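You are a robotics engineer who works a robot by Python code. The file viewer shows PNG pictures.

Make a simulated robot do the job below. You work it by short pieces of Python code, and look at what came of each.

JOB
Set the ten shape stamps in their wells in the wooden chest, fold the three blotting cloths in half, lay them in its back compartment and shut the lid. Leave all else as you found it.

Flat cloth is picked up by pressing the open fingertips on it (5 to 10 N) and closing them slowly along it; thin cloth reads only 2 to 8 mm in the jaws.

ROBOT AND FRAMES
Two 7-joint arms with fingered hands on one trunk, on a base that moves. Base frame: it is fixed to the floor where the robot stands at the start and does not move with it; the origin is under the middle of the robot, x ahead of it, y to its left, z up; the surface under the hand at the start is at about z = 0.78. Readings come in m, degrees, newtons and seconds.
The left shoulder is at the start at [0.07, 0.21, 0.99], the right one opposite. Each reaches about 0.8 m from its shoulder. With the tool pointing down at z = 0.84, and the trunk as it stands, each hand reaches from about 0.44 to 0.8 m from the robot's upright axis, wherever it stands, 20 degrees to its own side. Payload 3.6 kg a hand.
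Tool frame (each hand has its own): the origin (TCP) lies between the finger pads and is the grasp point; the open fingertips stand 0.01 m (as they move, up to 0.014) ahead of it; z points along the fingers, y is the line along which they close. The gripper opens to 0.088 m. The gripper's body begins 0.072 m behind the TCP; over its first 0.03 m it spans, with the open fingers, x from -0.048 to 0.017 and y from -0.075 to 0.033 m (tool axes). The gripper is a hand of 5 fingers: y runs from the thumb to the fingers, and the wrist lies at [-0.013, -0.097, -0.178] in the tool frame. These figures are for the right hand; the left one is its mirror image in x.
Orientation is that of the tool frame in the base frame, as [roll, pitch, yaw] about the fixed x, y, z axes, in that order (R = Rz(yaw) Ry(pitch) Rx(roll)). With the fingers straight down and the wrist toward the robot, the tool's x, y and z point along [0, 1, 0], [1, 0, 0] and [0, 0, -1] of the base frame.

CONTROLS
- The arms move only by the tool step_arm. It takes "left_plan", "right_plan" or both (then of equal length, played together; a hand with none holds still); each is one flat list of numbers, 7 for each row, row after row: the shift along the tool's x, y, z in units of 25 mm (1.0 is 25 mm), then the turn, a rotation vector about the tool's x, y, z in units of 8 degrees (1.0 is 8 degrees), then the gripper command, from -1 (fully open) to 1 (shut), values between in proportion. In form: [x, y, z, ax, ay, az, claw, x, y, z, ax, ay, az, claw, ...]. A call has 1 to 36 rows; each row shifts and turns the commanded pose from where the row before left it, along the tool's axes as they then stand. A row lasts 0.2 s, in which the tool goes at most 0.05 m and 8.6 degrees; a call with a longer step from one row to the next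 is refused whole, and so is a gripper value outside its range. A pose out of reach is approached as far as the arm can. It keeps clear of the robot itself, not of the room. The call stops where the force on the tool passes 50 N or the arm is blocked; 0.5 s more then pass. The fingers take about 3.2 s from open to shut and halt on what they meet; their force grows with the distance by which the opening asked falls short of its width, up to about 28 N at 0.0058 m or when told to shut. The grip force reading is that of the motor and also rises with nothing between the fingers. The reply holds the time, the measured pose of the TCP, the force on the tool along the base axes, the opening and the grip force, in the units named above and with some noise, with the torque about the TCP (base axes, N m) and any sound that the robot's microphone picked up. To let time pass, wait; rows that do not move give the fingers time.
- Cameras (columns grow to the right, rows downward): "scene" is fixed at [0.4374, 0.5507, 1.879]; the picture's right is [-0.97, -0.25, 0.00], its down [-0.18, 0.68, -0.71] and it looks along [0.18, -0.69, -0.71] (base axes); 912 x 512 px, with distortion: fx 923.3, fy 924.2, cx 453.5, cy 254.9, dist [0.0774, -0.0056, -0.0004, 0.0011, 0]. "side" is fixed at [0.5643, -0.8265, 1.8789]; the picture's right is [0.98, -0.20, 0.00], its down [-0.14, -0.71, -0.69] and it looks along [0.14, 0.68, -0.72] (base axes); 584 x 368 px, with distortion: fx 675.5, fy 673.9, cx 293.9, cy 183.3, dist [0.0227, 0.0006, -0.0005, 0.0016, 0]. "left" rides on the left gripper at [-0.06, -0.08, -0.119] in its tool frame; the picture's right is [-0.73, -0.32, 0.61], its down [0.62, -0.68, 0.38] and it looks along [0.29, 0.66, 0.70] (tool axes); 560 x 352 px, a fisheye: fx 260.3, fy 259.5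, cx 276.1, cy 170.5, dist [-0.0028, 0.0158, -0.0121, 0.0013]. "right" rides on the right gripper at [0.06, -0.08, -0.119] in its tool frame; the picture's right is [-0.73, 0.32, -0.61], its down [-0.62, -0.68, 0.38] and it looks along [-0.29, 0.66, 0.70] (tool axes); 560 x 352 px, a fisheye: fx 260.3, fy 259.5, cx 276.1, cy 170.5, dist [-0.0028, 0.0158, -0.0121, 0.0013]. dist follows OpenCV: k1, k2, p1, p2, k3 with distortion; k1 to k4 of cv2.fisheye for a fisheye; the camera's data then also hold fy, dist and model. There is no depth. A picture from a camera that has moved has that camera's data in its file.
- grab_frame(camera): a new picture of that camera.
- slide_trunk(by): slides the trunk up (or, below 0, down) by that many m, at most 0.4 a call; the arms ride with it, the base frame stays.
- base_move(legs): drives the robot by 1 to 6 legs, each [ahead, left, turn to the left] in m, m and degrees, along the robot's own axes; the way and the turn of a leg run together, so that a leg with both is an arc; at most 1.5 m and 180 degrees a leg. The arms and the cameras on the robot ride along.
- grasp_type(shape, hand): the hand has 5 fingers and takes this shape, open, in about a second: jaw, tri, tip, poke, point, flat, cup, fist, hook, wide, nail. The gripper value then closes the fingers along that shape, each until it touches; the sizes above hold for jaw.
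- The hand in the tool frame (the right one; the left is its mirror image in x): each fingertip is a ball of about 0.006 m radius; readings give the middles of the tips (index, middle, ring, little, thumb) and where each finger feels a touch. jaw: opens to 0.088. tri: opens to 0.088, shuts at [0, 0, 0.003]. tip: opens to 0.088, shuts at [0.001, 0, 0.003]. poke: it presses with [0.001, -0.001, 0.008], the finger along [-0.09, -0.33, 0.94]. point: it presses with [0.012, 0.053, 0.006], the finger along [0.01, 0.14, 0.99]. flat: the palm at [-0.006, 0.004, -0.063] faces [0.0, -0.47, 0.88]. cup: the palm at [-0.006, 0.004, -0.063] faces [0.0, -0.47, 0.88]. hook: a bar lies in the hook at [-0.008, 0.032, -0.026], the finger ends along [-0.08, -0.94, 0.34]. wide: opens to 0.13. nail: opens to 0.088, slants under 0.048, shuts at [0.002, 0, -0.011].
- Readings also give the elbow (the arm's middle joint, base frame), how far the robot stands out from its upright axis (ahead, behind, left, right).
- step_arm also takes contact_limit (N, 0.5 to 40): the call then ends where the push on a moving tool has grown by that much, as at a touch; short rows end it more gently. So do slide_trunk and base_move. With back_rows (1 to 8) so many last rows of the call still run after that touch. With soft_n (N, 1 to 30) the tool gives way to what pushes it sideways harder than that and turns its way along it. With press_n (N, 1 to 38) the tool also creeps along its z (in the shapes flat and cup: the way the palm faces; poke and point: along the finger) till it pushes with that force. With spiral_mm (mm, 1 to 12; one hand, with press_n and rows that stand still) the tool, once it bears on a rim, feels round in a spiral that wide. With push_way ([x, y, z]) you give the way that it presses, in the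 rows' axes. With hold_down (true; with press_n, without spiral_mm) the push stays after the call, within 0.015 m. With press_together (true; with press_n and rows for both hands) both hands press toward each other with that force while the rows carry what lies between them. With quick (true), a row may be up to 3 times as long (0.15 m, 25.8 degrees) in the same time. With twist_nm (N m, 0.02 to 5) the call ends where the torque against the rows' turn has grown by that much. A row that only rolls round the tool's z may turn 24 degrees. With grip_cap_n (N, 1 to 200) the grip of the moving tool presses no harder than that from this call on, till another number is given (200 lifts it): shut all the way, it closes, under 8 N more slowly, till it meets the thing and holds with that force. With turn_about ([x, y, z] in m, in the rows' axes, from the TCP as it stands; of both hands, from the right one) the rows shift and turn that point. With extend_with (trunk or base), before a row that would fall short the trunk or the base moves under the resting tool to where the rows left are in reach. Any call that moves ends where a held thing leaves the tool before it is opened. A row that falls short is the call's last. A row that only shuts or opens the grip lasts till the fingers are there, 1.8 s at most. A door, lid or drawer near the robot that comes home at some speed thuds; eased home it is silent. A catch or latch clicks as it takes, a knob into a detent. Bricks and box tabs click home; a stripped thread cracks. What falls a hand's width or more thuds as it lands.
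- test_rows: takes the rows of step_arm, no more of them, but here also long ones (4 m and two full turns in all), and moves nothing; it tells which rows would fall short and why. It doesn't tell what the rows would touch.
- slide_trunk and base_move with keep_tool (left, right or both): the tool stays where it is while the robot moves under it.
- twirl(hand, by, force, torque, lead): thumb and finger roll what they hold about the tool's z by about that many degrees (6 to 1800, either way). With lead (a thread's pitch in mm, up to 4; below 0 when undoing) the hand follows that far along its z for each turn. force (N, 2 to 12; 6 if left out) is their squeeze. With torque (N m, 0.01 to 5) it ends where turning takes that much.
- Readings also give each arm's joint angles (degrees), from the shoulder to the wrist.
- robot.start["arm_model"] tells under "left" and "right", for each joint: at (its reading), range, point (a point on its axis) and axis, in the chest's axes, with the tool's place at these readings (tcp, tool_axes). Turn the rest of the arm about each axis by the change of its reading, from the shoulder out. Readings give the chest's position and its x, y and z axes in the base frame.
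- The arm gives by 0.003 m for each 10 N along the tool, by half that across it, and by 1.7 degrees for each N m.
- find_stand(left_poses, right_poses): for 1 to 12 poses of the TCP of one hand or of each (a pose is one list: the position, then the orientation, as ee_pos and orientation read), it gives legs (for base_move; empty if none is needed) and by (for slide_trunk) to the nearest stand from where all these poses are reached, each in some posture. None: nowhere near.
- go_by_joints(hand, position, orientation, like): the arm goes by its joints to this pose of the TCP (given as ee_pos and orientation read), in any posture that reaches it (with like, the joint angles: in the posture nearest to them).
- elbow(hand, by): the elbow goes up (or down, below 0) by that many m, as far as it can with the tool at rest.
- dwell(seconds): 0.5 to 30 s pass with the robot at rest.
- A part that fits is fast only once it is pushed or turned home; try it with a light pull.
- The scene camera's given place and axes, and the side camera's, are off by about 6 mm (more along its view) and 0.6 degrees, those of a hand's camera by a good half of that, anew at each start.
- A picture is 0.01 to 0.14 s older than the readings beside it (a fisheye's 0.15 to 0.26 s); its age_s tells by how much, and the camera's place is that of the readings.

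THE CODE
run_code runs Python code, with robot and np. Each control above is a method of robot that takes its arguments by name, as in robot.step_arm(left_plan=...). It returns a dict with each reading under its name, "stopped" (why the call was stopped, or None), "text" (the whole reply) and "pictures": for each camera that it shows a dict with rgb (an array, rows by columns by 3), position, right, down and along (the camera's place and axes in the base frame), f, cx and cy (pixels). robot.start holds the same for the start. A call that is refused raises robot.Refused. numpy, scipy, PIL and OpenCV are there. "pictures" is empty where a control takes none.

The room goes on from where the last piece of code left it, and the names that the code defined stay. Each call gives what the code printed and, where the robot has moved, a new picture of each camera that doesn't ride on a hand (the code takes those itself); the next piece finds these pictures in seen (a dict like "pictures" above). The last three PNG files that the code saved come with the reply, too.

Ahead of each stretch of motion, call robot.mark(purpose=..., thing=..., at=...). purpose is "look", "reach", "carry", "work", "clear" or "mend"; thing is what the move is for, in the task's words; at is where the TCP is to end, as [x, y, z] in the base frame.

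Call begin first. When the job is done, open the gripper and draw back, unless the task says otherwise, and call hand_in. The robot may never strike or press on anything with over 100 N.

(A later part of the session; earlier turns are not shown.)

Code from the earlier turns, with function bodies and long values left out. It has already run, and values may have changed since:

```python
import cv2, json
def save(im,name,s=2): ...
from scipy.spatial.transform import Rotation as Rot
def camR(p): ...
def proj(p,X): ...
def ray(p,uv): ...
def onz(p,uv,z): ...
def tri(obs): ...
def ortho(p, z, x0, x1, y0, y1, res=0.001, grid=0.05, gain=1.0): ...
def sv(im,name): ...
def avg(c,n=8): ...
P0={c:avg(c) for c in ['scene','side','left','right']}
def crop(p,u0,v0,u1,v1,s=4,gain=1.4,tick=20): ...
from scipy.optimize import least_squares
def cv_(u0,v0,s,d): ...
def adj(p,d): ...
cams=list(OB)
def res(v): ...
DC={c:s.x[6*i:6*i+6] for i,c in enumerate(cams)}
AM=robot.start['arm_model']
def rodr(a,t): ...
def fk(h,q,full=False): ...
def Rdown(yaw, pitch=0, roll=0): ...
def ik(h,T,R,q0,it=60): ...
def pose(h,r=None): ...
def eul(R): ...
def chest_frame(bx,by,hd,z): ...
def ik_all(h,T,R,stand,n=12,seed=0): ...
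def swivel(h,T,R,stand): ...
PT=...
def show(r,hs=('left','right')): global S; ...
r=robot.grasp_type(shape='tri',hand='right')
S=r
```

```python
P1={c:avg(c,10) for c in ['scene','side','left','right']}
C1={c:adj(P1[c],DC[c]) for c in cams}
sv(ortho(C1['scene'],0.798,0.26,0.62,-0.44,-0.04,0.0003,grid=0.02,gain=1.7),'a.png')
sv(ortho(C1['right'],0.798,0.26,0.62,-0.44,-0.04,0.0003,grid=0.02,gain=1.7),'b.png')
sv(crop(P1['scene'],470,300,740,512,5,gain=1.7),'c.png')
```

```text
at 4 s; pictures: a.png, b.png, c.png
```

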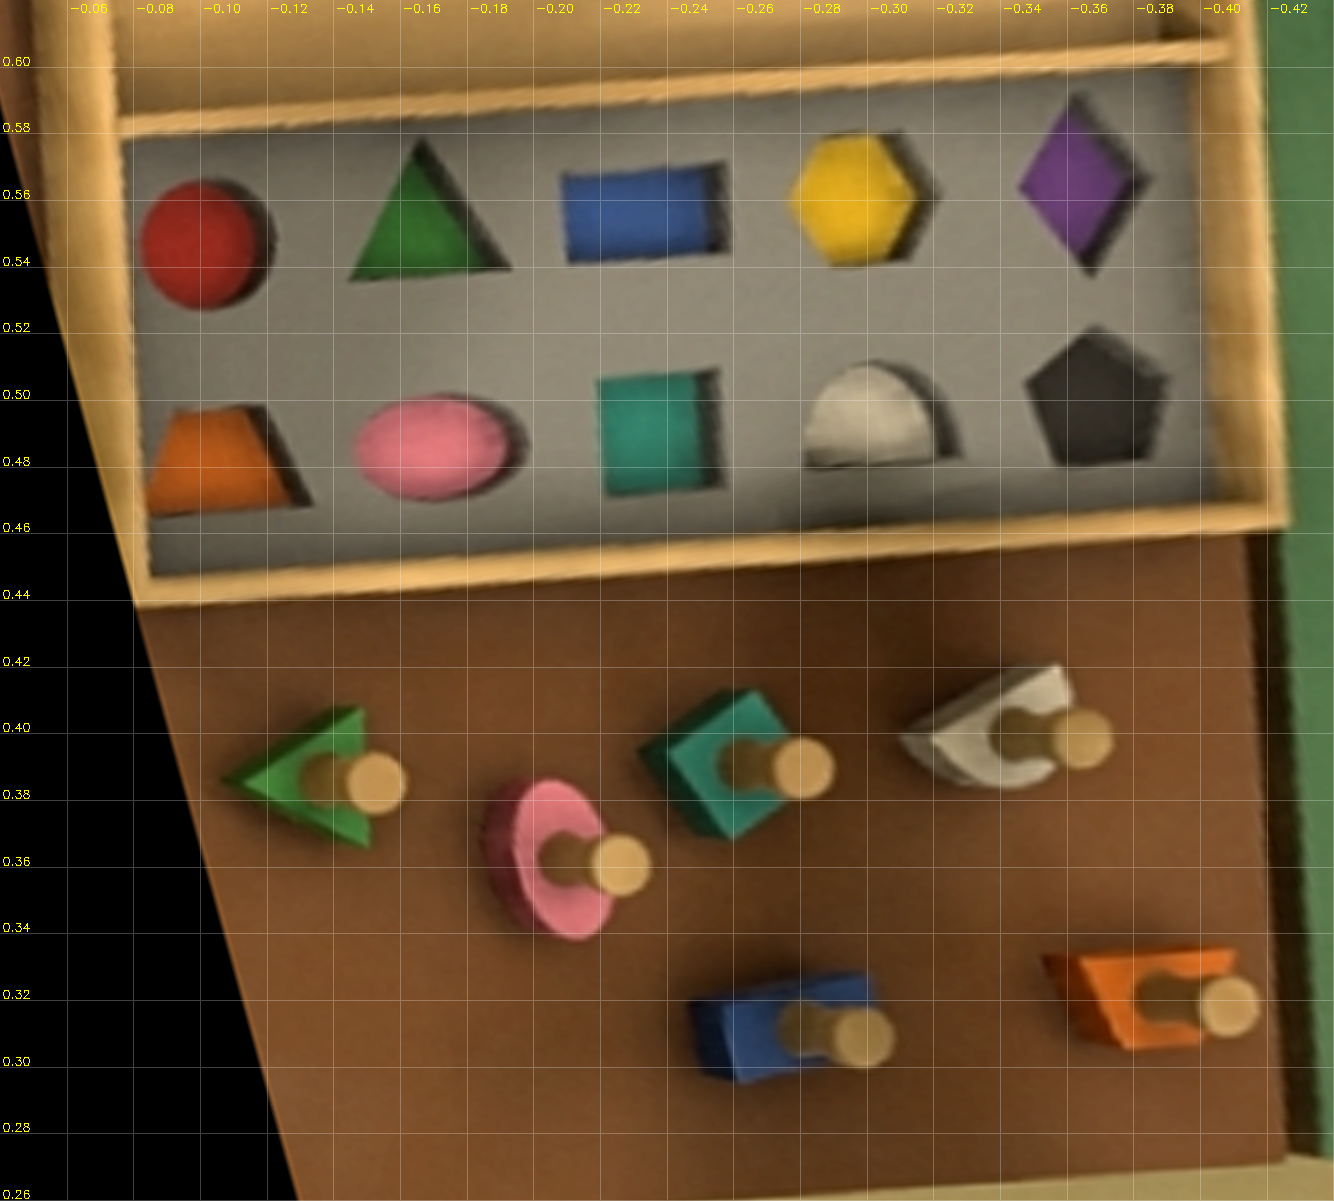

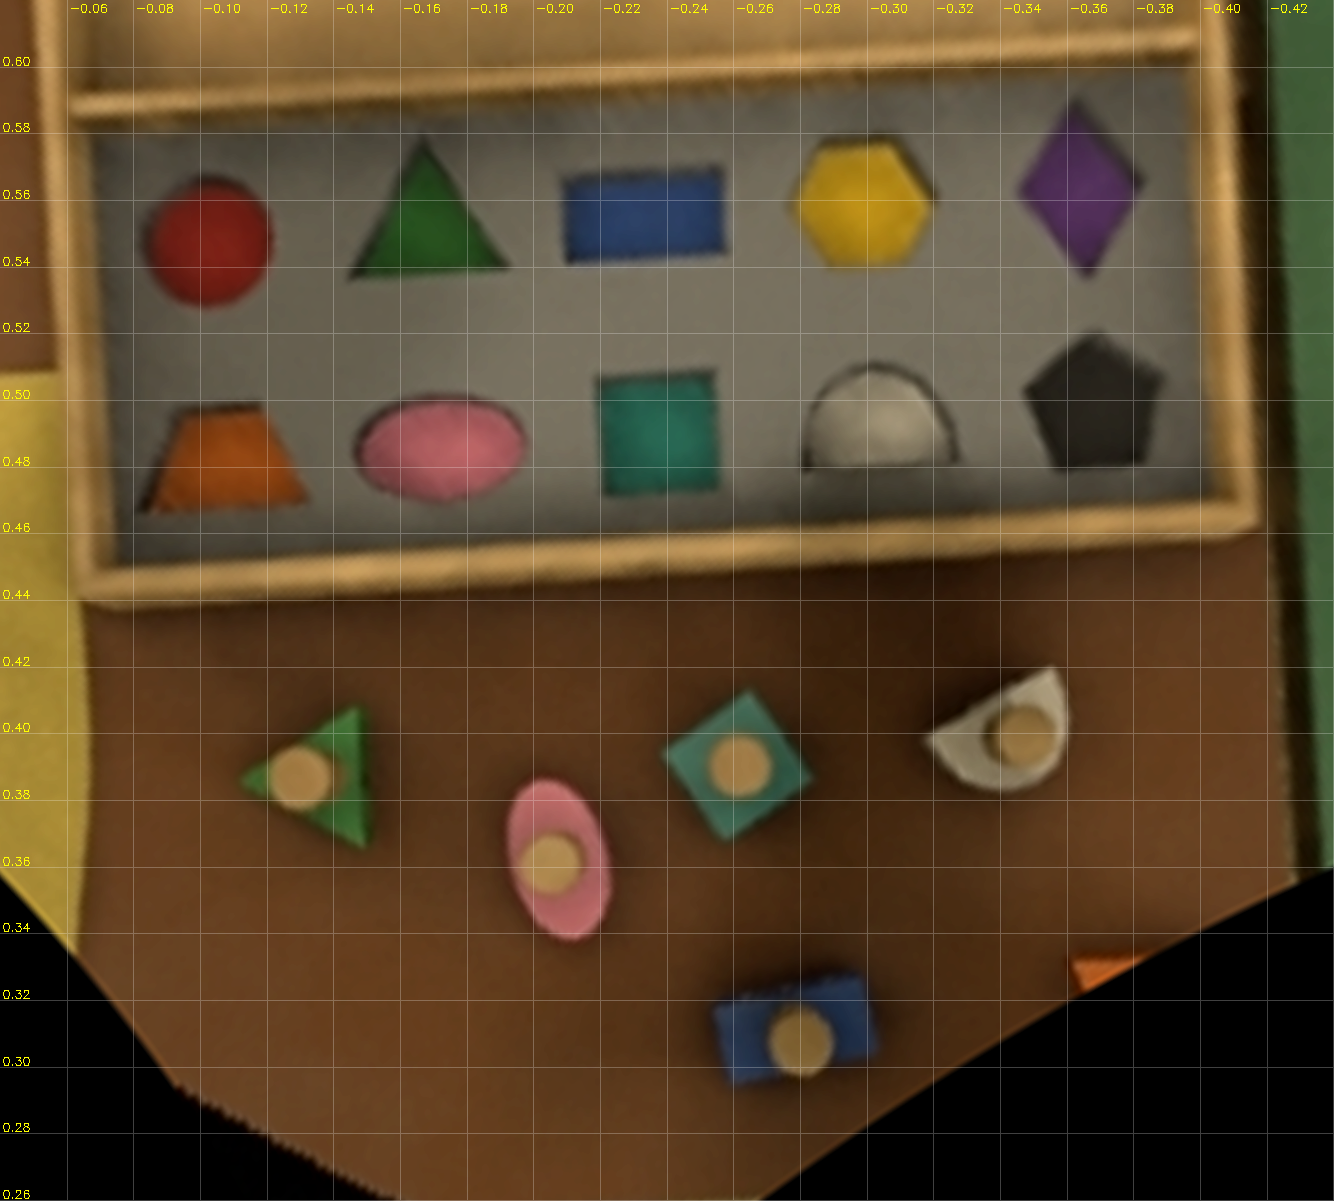

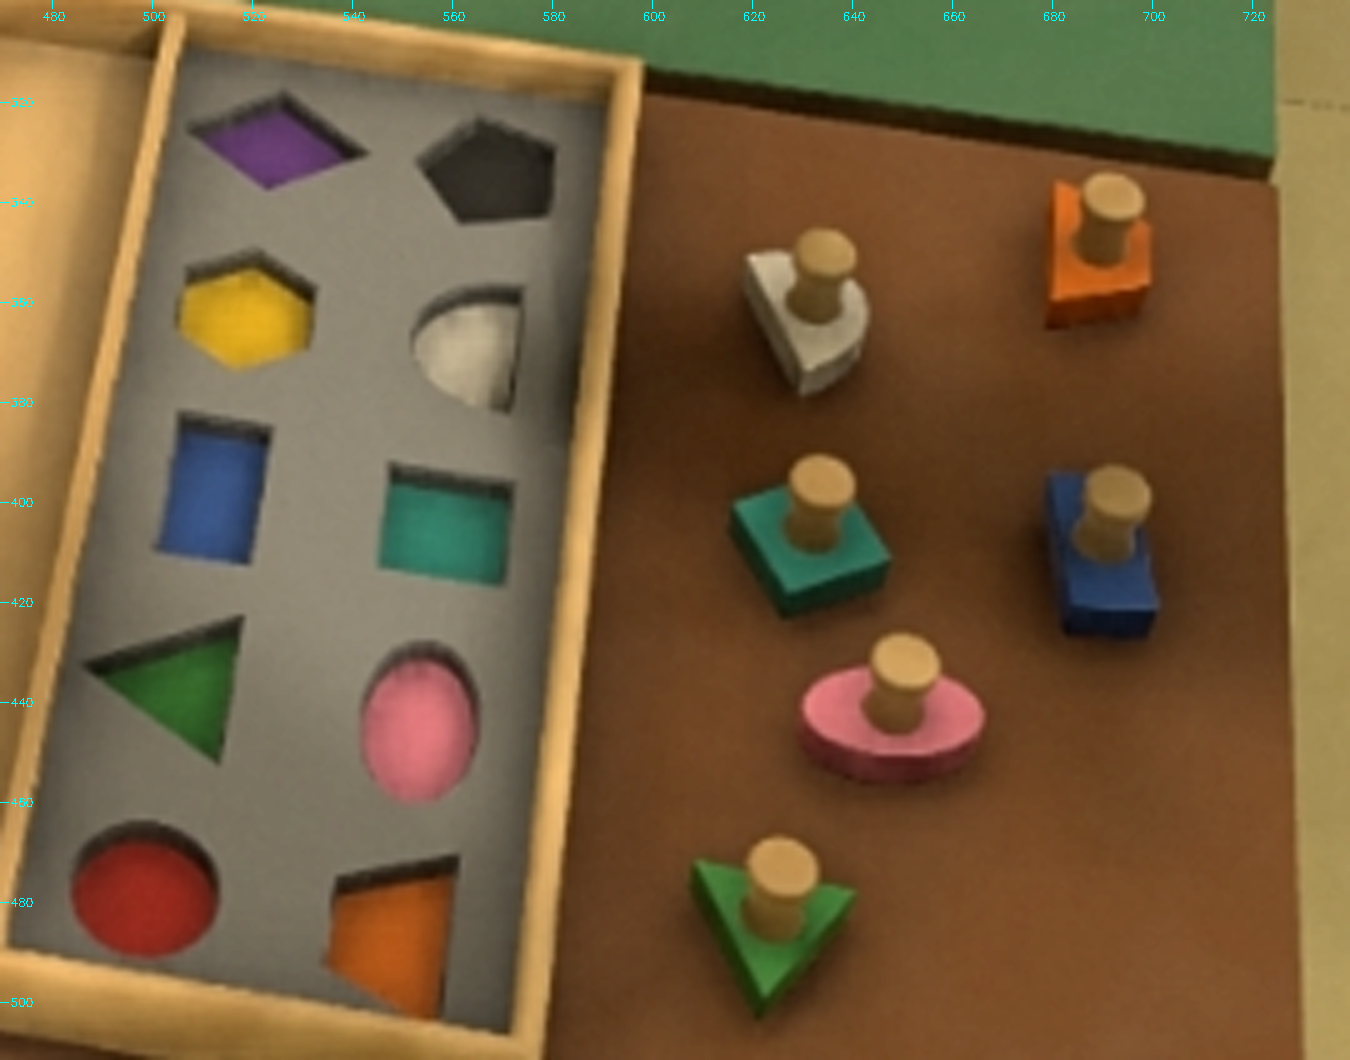

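```python
def w2g(w): return float(np.clip(1-2*w/0.088,-1,1))
def ypr(R):
    # inverse of Rdown (approx for small tilt)
    R0=np.array([[0,1,0],[1,0,0],[0,0,-1.]]).T
    f=lambda v: Rot.from_matrix(Rdown(*v).T@R).as_rotvec()
    y0=np.degrees(np.arctan2(R[1,1],R[0,1]))
    return least_squares(f,[y0,0,0]).x
CMD={}
def meas(n=6):
    L=[robot.grab_frame(camera='side') for i in range(n)]
    out={}
    for h in ['left','right']:
        if h+'_ee_pos' not in L[0]: return {h:pose(h) for h in ['left','right']}
        ps=[pose(h,r) for r in L]
        out[h]=(np.mean([p[0] for p in ps],0),Rot.from_matrix([p[1] for p in ps]).mean().as_matrix())
    return out
def sync(h,w=None,yaw_near=None):
    T,R=meas()[h]; a=ypr(R)
    ref=yaw_near if yaw_near is not None else (CMD[h][3] if h in CMD else 0)
    a[0]+=360*np.round((ref-a[0])/360)
    CMD[h]=np.r_[T,a,(w if w is not None else CMD[h][6])]
def dense(W,rad):
    # W: n x 7 (x y z yaw pitch roll width); rounded corners
    W=[np.array(w,float) for w in W]; out=[W[0]]
    for i in range(1,len(W)-1):
        a,b,c=W[i-1],W[i],W[i+1]; r=rad[i-1] if hasattr(rad,'__len__') else rad
        fa=min(0.5 if i>1 else 0.9,r/max(np.linalg.norm((a-b)[:3]),1e-6)); fc=min(0.5 if i<len(W)-2 else 0.9,r/max(np.linalg.norm((c-b)[:3]),1e-6))
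        p0=b+(a-b)*fa; p2=b+(c-b)*fc
        s=out[-1]
        for t in np.linspace(0,1,30)[1:]: out.append(s+(p0-s)*t)
        for t in np.linspace(0,1,20)[1:]: out.append((1-t)**2*p0+2*t*(1-t)*b+t*t*p2)
    s=out[-1]
    for t in np.linspace(0,1,30)[1:]: out.append(s+(W[-1]-s)*t)
    return np.array(out)
def cost(D,v,w):
    d=np.diff(D,axis=0)
    return np.r_[0,np.cumsum(np.maximum.reduce([np.linalg.norm(d[:,:3],axis=1)/v,np.linalg.norm(d[:,3:6],axis=1)/w,np.abs(d[:,6])/0.0075])+1e-9)]
def ease(n,ramp=2):
    sp=np.array([min(1,(i+1)/(ramp+1),(n-i)/(ramp+1)) for i in range(n)]); return np.cumsum(sp)/sp.sum(),sp.sum()
def nrows(L,ramp=2):
    n=1
    while ease(n,ramp)[1]<L: n+=1
    return n
def sample(D,v,w,n=None,ramp=2):
    c=cost(D,v,w); n=n or nrows(c[-1],ramp); u=ease(n,ramp)[0]*c[-1]
    return np.array([np.interp(u,c,D[:,k]) for k in range(7)]).T
def torows(start,Q):
    T=start[:3]; R=Rdown(*start[3:6]); rows=[]
    for q in Q:
        R2=Rdown(*q[3:6])
        rows+=list(R.T@(q[:3]-T)/0.025)+list(np.degrees(Rot.from_matrix(R.T@R2).as_rotvec())/8)+[w2g(q[6])]
        T=q[:3]; R=R2
    return [float(x) for x in rows]
def mk(h,wps,v=0.04,w=7.5,rad=0.03,n=None,ramp=2):
    return sample(dense([CMD[h]]+list(wps),rad),v,w,n,ramp)
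def test(h,Q,start=None):
    st=CMD[h] if start is None else start
    if len(Q)>36: Q=Q[np.linspace(0,len(Q)-1,36).round().astype(int)]
    return robot.test_rows(**{h+'_plan':torows(st,Q)})['text']
def run(h,Q,quiet=False,**kw):
    for i in range(0,len(Q),36):
        q=Q[i:i+36]
        r=robot.step_arm(**{h+'_plan':torows(CMD[h],q)},**kw); CMD[h]=q[-1].copy()
        if r['stopped']: break
    show(r,[h])
    T,R=pose(h,r); print('  err mm',((T-CMD[h][:3])*1000).round(1),'deg',np.degrees(Rot.from_matrix(R@Rdown(*CMD[h][3:6]).T).as_rotvec()).round(2),'rows',len(Q))
    extra=[l for l in r['text'].split('\n') if not any(l.startswith(k) for k in ['t:','left_','right_','trunk travel','robot x','stands out','chest '])]
    if extra: print('  ',extra)
    return r
g=robot.grab_frame(camera='side'); print([k for k in g])
sync('right',0.088); sync('left',0.088); print(CMD)
Q=mk('right',[[0.3905,-0.262,0.90,50,0,0,0.044],[0.3905,-0.262,0.865,50,0,0,0.044]])
print(len(Q),test('right',Q))
```

```text
['stopped', 'text', 'taken', 'pictures']
{'right': array([ 0.4674, -0.3102,  1.1392,  0.    ,  0.1   ,  0.1   ,  0.088 ]), 'left': array([0.5801, 0.0436, 1.3907, 0.    , 0.1   , 0.1   , 0.088 ])}
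10 every row is in reach
right fingertips at the last pose, as now bent (base frame): [[0.416, -0.219, 0.864], [0.427, -0.227, 0.863], [0.402, -0.279, 0.908], [0.409, -0.286, 0.913], [0.357, -0.3, 0.865]]
at 4 s; pictures: scene, side
```

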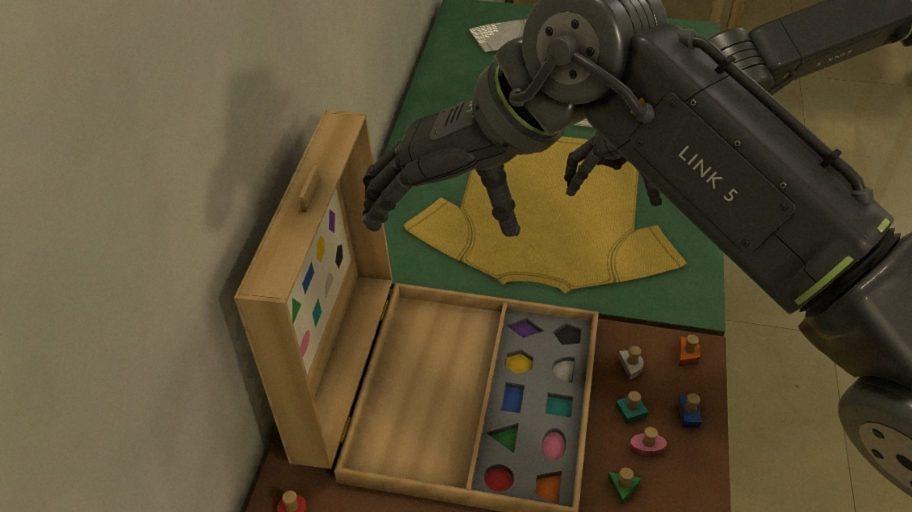

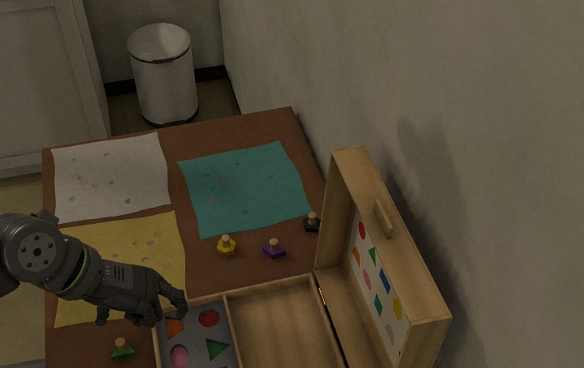

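```python
L=[robot.grab_frame(camera='right')['pictures']['right'] for i in range(4)]
for p in L: print(p['position'],p['along'])
T,R=pose('right'); print(R.T@(L[0]['position']-T),camR(L[0])@R)
robot.mark(purpose='reach',thing='teal square stamp',at=[0.3905,-0.262,0.815])
r=run('right',Q)
V=[('right',P1['right'],'start')]
p=avg('right',6); V.append(('right',p,'hover teal'))
print(r['right_fingertips'])
T,R=pose('right'); print(R.T@(p['position']-T),camR(p)@R)
sv(crop(p,0,0,560,352,3),'a.png')
```

```text
[ 0.3881 -0.2507  1.259 ] [ 0.6562 -0.2888 -0.6972]
[ 0.3881 -0.2507  1.259 ] [ 0.6562 -0.2888 -0.6972]
[ 0.3881 -0.2507  1.259 ] [ 0.6562 -0.2888 -0.6972]
[ 0.3881 -0.2507  1.259 ] [ 0.6562 -0.2888 -0.6972]
[ 0.0597 -0.0795 -0.1196] [[-0.7263  0.3221 -0.6073]
 [-0.6232 -0.6812  0.3841]
 [-0.29    0.6574  0.6955]]
right t 7.1 [ 0.3906 -0.2623  0.8652] yaw 50.1 z-axis [-0.002 -0.005 -1.   ] F [-0.5, 0.0, 0.0] w 0.0421 ff 0.1 q [-49.5, 115.5, 8.1, 124.5, -115.8, 8.3, -164.4] elb [0.192, -0.485, 1.256]
  err mm [ 0.1 -0.3  0.2] deg [-0.29  0.12  0.1 ] rows 10
   ["right joints allow a turn about the tool's z of: [110.0, 0.0]"]
[[0.0072, 0.0269, 0.0031], [-0.008, 0.0285, 0.0025], [-0.0213, -0.0061, -0.0458], [-0.0306, -0.0063, -0.0516], [0.0, -0.028, 0.0018]]
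[ 0.0597 -0.0797 -0.1197] [[-0.7256  0.3218 -0.6082]
 [-0.6234 -0.6816  0.3831]
 [-0.2913  0.6572  0.6952]]
at 7 s; pictures: scene, side, a.png
```

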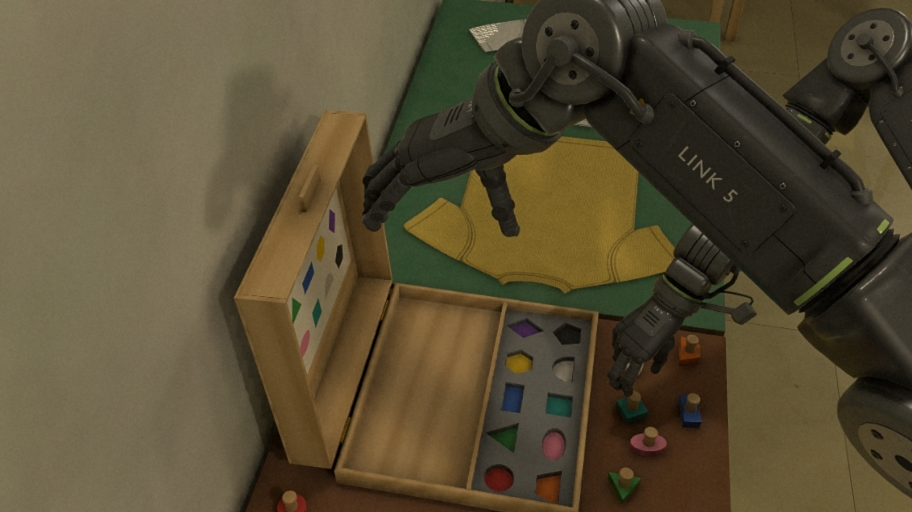

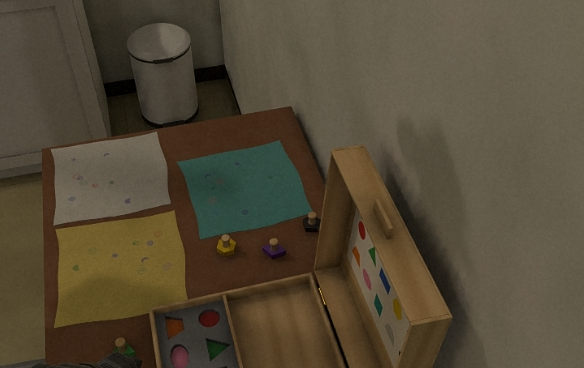

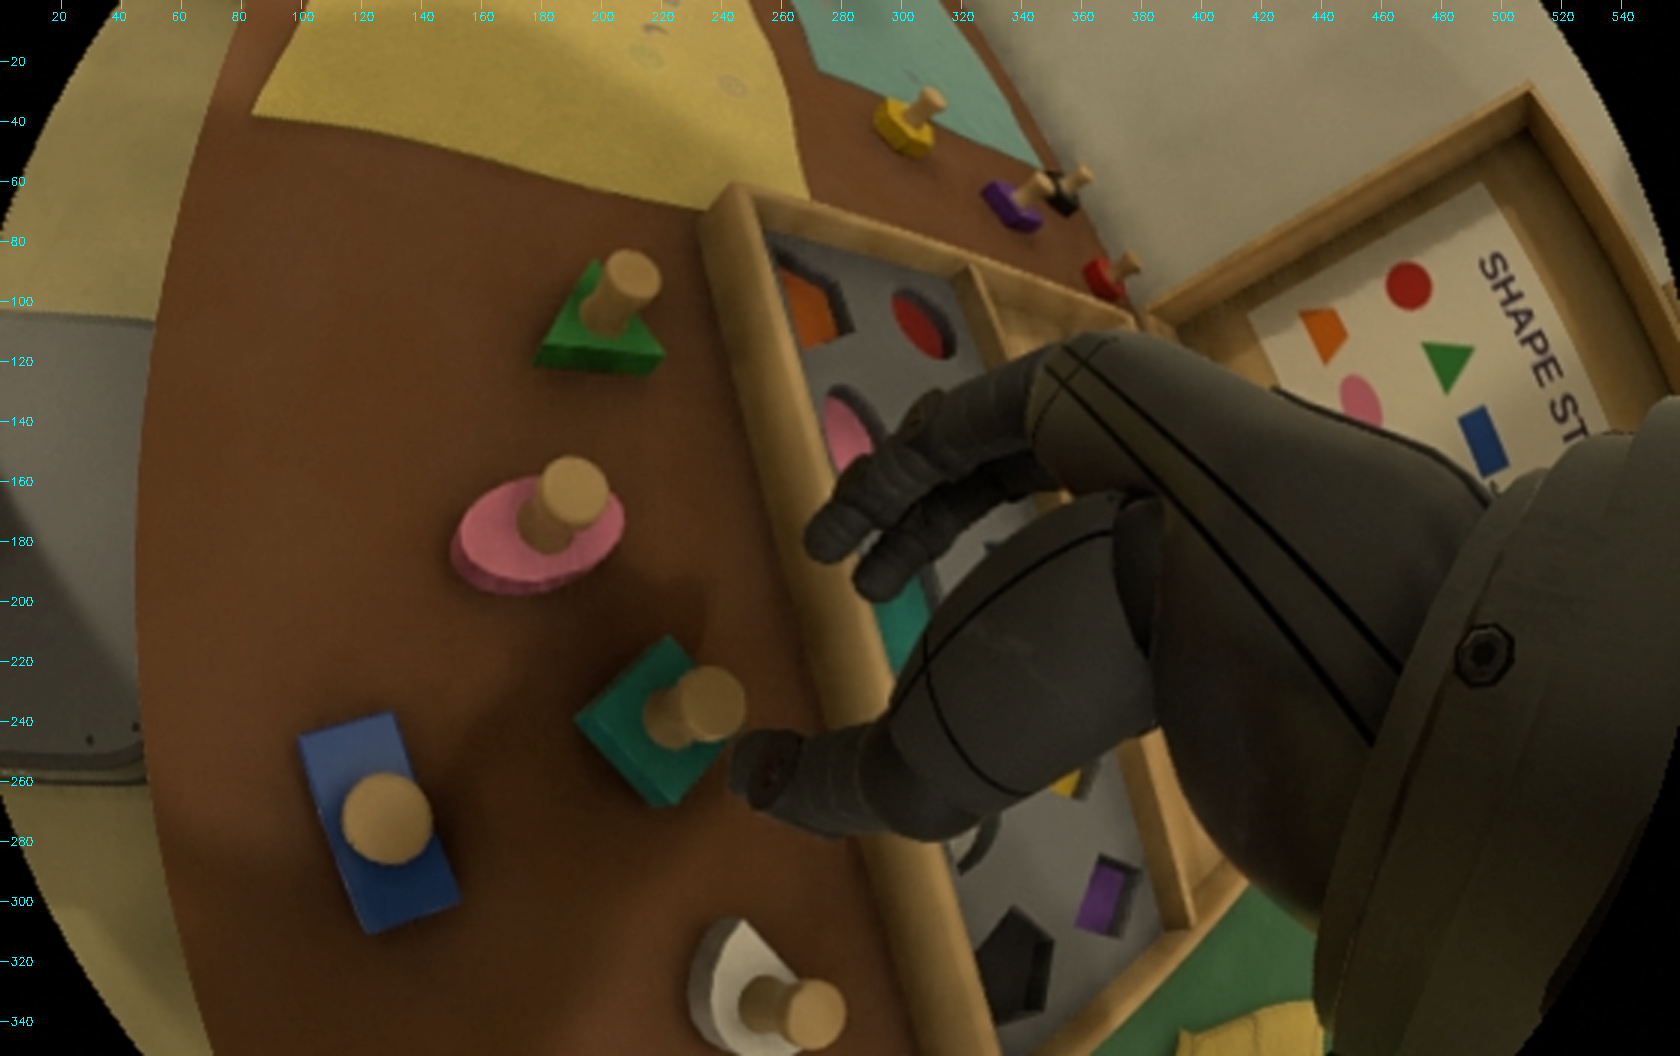

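```python
from scipy.ndimage import map_coordinates, gaussian_filter
def regpoly(n,R,a0): return np.array([[R*np.cos(a0+2*np.pi*i/n),R*np.sin(a0+2*np.pi*i/n)] for i in range(n)])
def shape(name,G):
    # outline (counter-clockwise), chest axes, knob at the origin
    if name=='red': return regpoly(32,G['red_r'],0)
    if name=='green': return regpoly(3,G['green_r'],0)
    if name=='blue': a,b=G['blue_a'],G['blue_b']; return np.array([[a,b],[-a,b],[-a,-b],[a,-b]])
    if name=='yellow': return regpoly(6,G['yellow_r'],np.pi/2)
    if name=='purple': a,b=G['purple_a'],G['purple_b']; return np.array([[a,0],[0,b],[-a,0],[0,-b]])
    if name=='orange': return np.array([[G['or_f'],G['or_s']],[-G['or_n'],G['or_l']],[-G['or_n'],-G['or_l']],[G['or_f'],-G['or_s']]])
    if name=='pink': t=np.linspace(0,2*np.pi,32,endpoint=False); return np.c_[G['pink_a']*np.cos(t),G['pink_b']*np.sin(t)]
    if name=='teal': a=G['teal_a']; return np.array([[a,a],[-a,a],[-a,-a],[a,-a]])
    if name=='white': t=np.linspace(-np.pi/2,np.pi/2,17); return np.c_[(G['wh_f']+G['wh_n'])*np.cos(t)-G['wh_n'],G['wh_b']*np.sin(t)]
    if name=='black': return regpoly(5,G['black_r'],0)
G=dict(red_r=.018,green_r=.024,blue_a=.012,blue_b=.022,yellow_r=.020,purple_a=.024,purple_b=.0165,or_f=.015,or_n=.013,or_s=.012,or_l=.023,pink_a=.014,pink_b=.024,teal_a=.016,wh_f=.016,wh_n=.012,wh_b=.022,black_r=.020,
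       clr=.002,ztab=.785,hpl=.012,hkn=.038,rkn=.009,ztray=.798,tx=.5225,ty=-.2355,tyaw=np.radians(3.5),dx=.066,dy=.066)
ROW={'red':(.5,2),'green':(.5,1),'blue':(.5,0),'yellow':(.5,-1),'purple':(.5,-2),'orange':(-.5,2),'pink':(-.5,1),'teal':(-.5,0),'white':(-.5,-1),'black':(-.5,-2)}
for n in ROW: G['wox_'+n]=0.; G['woy_'+n]=0.
ST0=dict(green=(.3867,-.1366,94),pink=(.362,-.2085,-80),teal=(.3905,-.262,36),white=(.400,-.342,210),blue=(.311,-.279,10),orange=(.320,-.386,183),
         yellow=(.6011,.0636,0),purple=(.6959,.0354,-20),black=(.7871,.0908,0),red=(.796,.0052,0))
for n,(x,y,a) in ST0.items(): G['x_'+n]=x; G['y_'+n]=y; G['a_'+n]=np.radians(a)
for c in cams:
    for i in range(6): G['%s%d'%(c,i)]=DC[c][i]
def R2(a): return np.array([[np.cos(a),-np.sin(a)],[np.sin(a),np.cos(a)]])
def wellxy(n,G):
    i,j=ROW[n]; return np.array([G['tx'],G['ty']])+R2(G['tyaw'])@np.array([i*G['dx']+G['wox_'+n],j*G['dy']+G['woy_'+n]])
G0=dict(G)
_sp={}
def outline(n,G,off=0):
    Pq=shape(n,G) if n!='knob' else regpoly(24,G['rkn']/np.cos(np.pi/24),0)
    if n not in _sp:
        idx=[];fr=[]
        for i in range(len(Pq)):
            L=np.linalg.norm(Pq[(i+1)%len(Pq)]-Pq[i])
            if L<0.008: idx+=[i]; fr+=[.5]
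            else:
                k=int(L/0.003); f=np.linspace(0.0025/L,1-0.0025/L,k); idx+=[i]*k; fr+=list(f)
        _sp[n]=(np.array(idx),np.array(fr))
    idx,fr=_sp[n]; A=Pq[idx]; B=Pq[(idx+1)%len(Pq)]; t=B-A; t/=np.linalg.norm(t,axis=1,keepdims=True); nr=np.c_[t[:,1],-t[:,0]]
    return A+(B-A)*fr[:,None]+off*nr,nr
def contour(kind,n,G):
    if kind=='well':
        p,nr=outline(n,G,G['clr']); R=R2(G['tyaw']); p=p@R.T+wellxy(n,G); z=G['ztray']
    else:
        p,nr=outline('knob' if kind=='knob' else n,G); R=R2(G['a_'+n] if kind!='knob' else 0); p=p@R.T+[G['x_'+n],G['y_'+n]]
        z=G['ztab']+G.get('dz_'+n,0)+{'knob':G['hkn'],'top':G['hpl'],'bot':0}[kind]
    nr=nr@R.T
    return np.c_[p,np.full(len(p),z)],np.c_[nr,np.zeros(len(p))]
def camv(v,G):
    c,p,tag=v
    d=np.array([G['%s%d'%(c,i)]+G.get('%s|%d'%(tag,i),0) for i in range(6)])
    return adj(p,d)
def vis(kind,n,X,N,q,G):
    c=q['position']; ok=np.ones(len(X),bool)
    if kind=='bot': d=c-X; ok&=(np.sum(d*N,1)/np.linalg.norm(d,axis=1))>0.25
    if kind in('top','bot'):
        for z in np.linspace(G['hpl'],G['hkn'],8)+G['ztab']+G.get('dz_'+n,0):
            t=(z-X[:,2])/(c[2]-X[:,2]); Y=X+(c-X)*t[:,None]
            ok&=np.hypot(Y[:,0]-G['x_'+n],Y[:,1]-G['y_'+n])>G['rkn']+0.0015
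    return ok
def prep(p):
    if 'fl' not in p: p['fl']=gaussian_filter(np.sqrt(p['rgb'].astype(float))*16,(0.5,0.5,0))
    return p['fl']
def edges(p,uv,nv,k,thr=3.0):
    fl=prep(p); s=np.arange(-k-1,k+1.01,0.25); tv=np.c_[-nv[:,1],nv[:,0]]
    prof=0
    for o in (-0.7,0,0.7):
        pts=uv[:,None,:]+nv[:,None,:]*s[None,:,None]+o*tv[:,None,:]
        prof=prof+np.stack([map_coordinates(fl[...,ch],[pts[...,1],pts[...,0]],order=1,mode='nearest') for ch in range(3)],-1)/3
    g=np.linalg.norm(prof[:,4:]-prof[:,:-4],axis=-1); sg=s[2:-2]
    off=np.zeros(len(uv)); ok=np.zeros(len(uv),bool)
    for i in range(len(uv)):
        gi=g[i]; m=np.where((gi[1:-1]>=gi[:-2])&(gi[1:-1]>gi[2:])&(gi[1:-1]>thr))[0]+1
        if len(m)==0: continue
        j=m[np.argmax(np.sqrt(gi[m])*np.exp(-0.5*(sg[m]/(0.7*k))**2))]
        if abs(sg[j])>k: continue
        lo=max(j-3,0); hi=min(j+4,len(gi)); w=np.maximum(gi[lo:hi]-0.7*gi[j],0)
        off[i]=(w*sg[lo:hi]).sum()/w.sum(); ok[i]=True
    return off,ok
MASK={}
def detect(v,items,G,k):
    q=camv(v,G); out=[]; H,W=v[1]['rgb'].shape[:2]
    for kind,n in items:
        X,N=contour(kind,n,G); uv=proj(q,X); T=np.cross([0,0,1.],N)
        tv=proj(q,X+T*2e-4)-uv; tv/=np.linalg.norm(tv,axis=1,keepdims=True)+1e-12; nv=np.c_[tv[:,1],-tv[:,0]]
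        ok=vis(kind,n,X,N,q,G)&(uv[:,0]>3)&(uv[:,0]<W-4)&(uv[:,1]>3)&(uv[:,1]<H-4)
        if v[2] in MASK:
            ui=np.clip(uv.round().astype(int),0,[W-1,H-1]); ok&=~MASK[v[2]][ui[:,1],ui[:,0]]
        if not ok.any(): continue
        off,ok2=edges(v[1],uv,nv,k); ok&=ok2
        if ok.any(): out.append((kind,n,np.where(ok)[0],(uv+nv*off[:,None])[ok],nv[ok]))
    return out
def fit(views,free,G,ks=(3,2,1.5),prior=None,pts=None,verbose=True):
    # views: list of (view, items); free: {name: sigma}
    G=dict(G); keys=list(free); sg=np.array([free[k] for k in keys]); pr=np.array([(prior or G).get(k,0) for k in keys])
    for k in ks:
        D=[detect(v,it,G,k) for v,it in views]
        def f(x):
            g=dict(G); g.update(zip(keys,x*sg+pr)); r=[x]; cache={}
            for (v,it),d in zip(views,D):
                if not d: continue
                q=camv(v,g); Xs=[]
                for kind,n,idx,uv,nv in d:
                    if (kind,n) not in cache: cache[kind,n]=contour(kind,n,g)[0]
                    Xs.append(cache[kind,n][idx])
                e=np.sum((proj(q,np.vstack(Xs))-np.vstack([a[3] for a in d]))*np.vstack([a[4] for a in d]),1)/0.4
                r.append(0.6*np.sign(e)*np.sqrt(np.log1p(e*e)))
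            if pts: r.append(pts(g))
            return np.concatenate(r)
        x0=(np.array([G.get(k_,0) for k_ in keys])-pr)/sg
        s=least_squares(f,x0,max_nfev=12,diff_step=None); G.update(zip(keys,s.x*sg+pr))
    cov=np.linalg.inv(s.jac.T@s.jac); SD=dict(zip(keys,np.sqrt(np.diag(cov))*sg))
    if verbose: print('n',len(s.fun)-len(keys),'rms',np.sqrt(np.mean(s.fun[len(keys):]**2)).round(3))
    return G,SD
def overlay(v,items,G,box=None,s=3,gain=1.5):
    q=camv(v,G); H,W=v[1]['rgb'].shape[:2]; u0,v0,u1,v1=box or (0,0,W,H)
    im=crop(v[1],u0,v0,u1,v1,s,gain)
    for kind,n in items:
        X,N=contour(kind,n,G); uv=proj(q,X)[vis(kind,n,X,N,q,G)]
        for u in uv: cv2.circle(im,(int((u[0]-u0+.5)*s),int((u[1]-v0+.5)*s)),1,{'well':(0,255,255),'knob':(255,0,255),'top':(255,255,255),'bot':(255,255,0)}[kind],-1)
    return im
def sit(ns,kinds=('knob','top','bot')): return [(k,n) for n in ns for k in kinds]
def wit(ns): return [('well',n) for n in ns]
front=['green','pink','teal','white','blue','orange']; back=['yellow','purple','black','red']
vS=('scene',P1['scene'],'S1'); vD=('side',P1['side'],'D1'); vL0=('left',P0['left'],'L0'); vL1=('left',P1['left'],'L1'); vR0=V[0]; vR1=V[1]
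sv(overlay(vR1,sit(front+back)+wit(ROW),G),'a.png')
sv(overlay(vL0,sit(back)+wit(ROW),G,(300,120,560,320),5),'b.png')
sv(overlay(vS,sit(front)+wit(ROW),G,(470,300,740,512),5),'c.png')
```

```text
at 7 s; pictures: a.png, b.png, c.png
```

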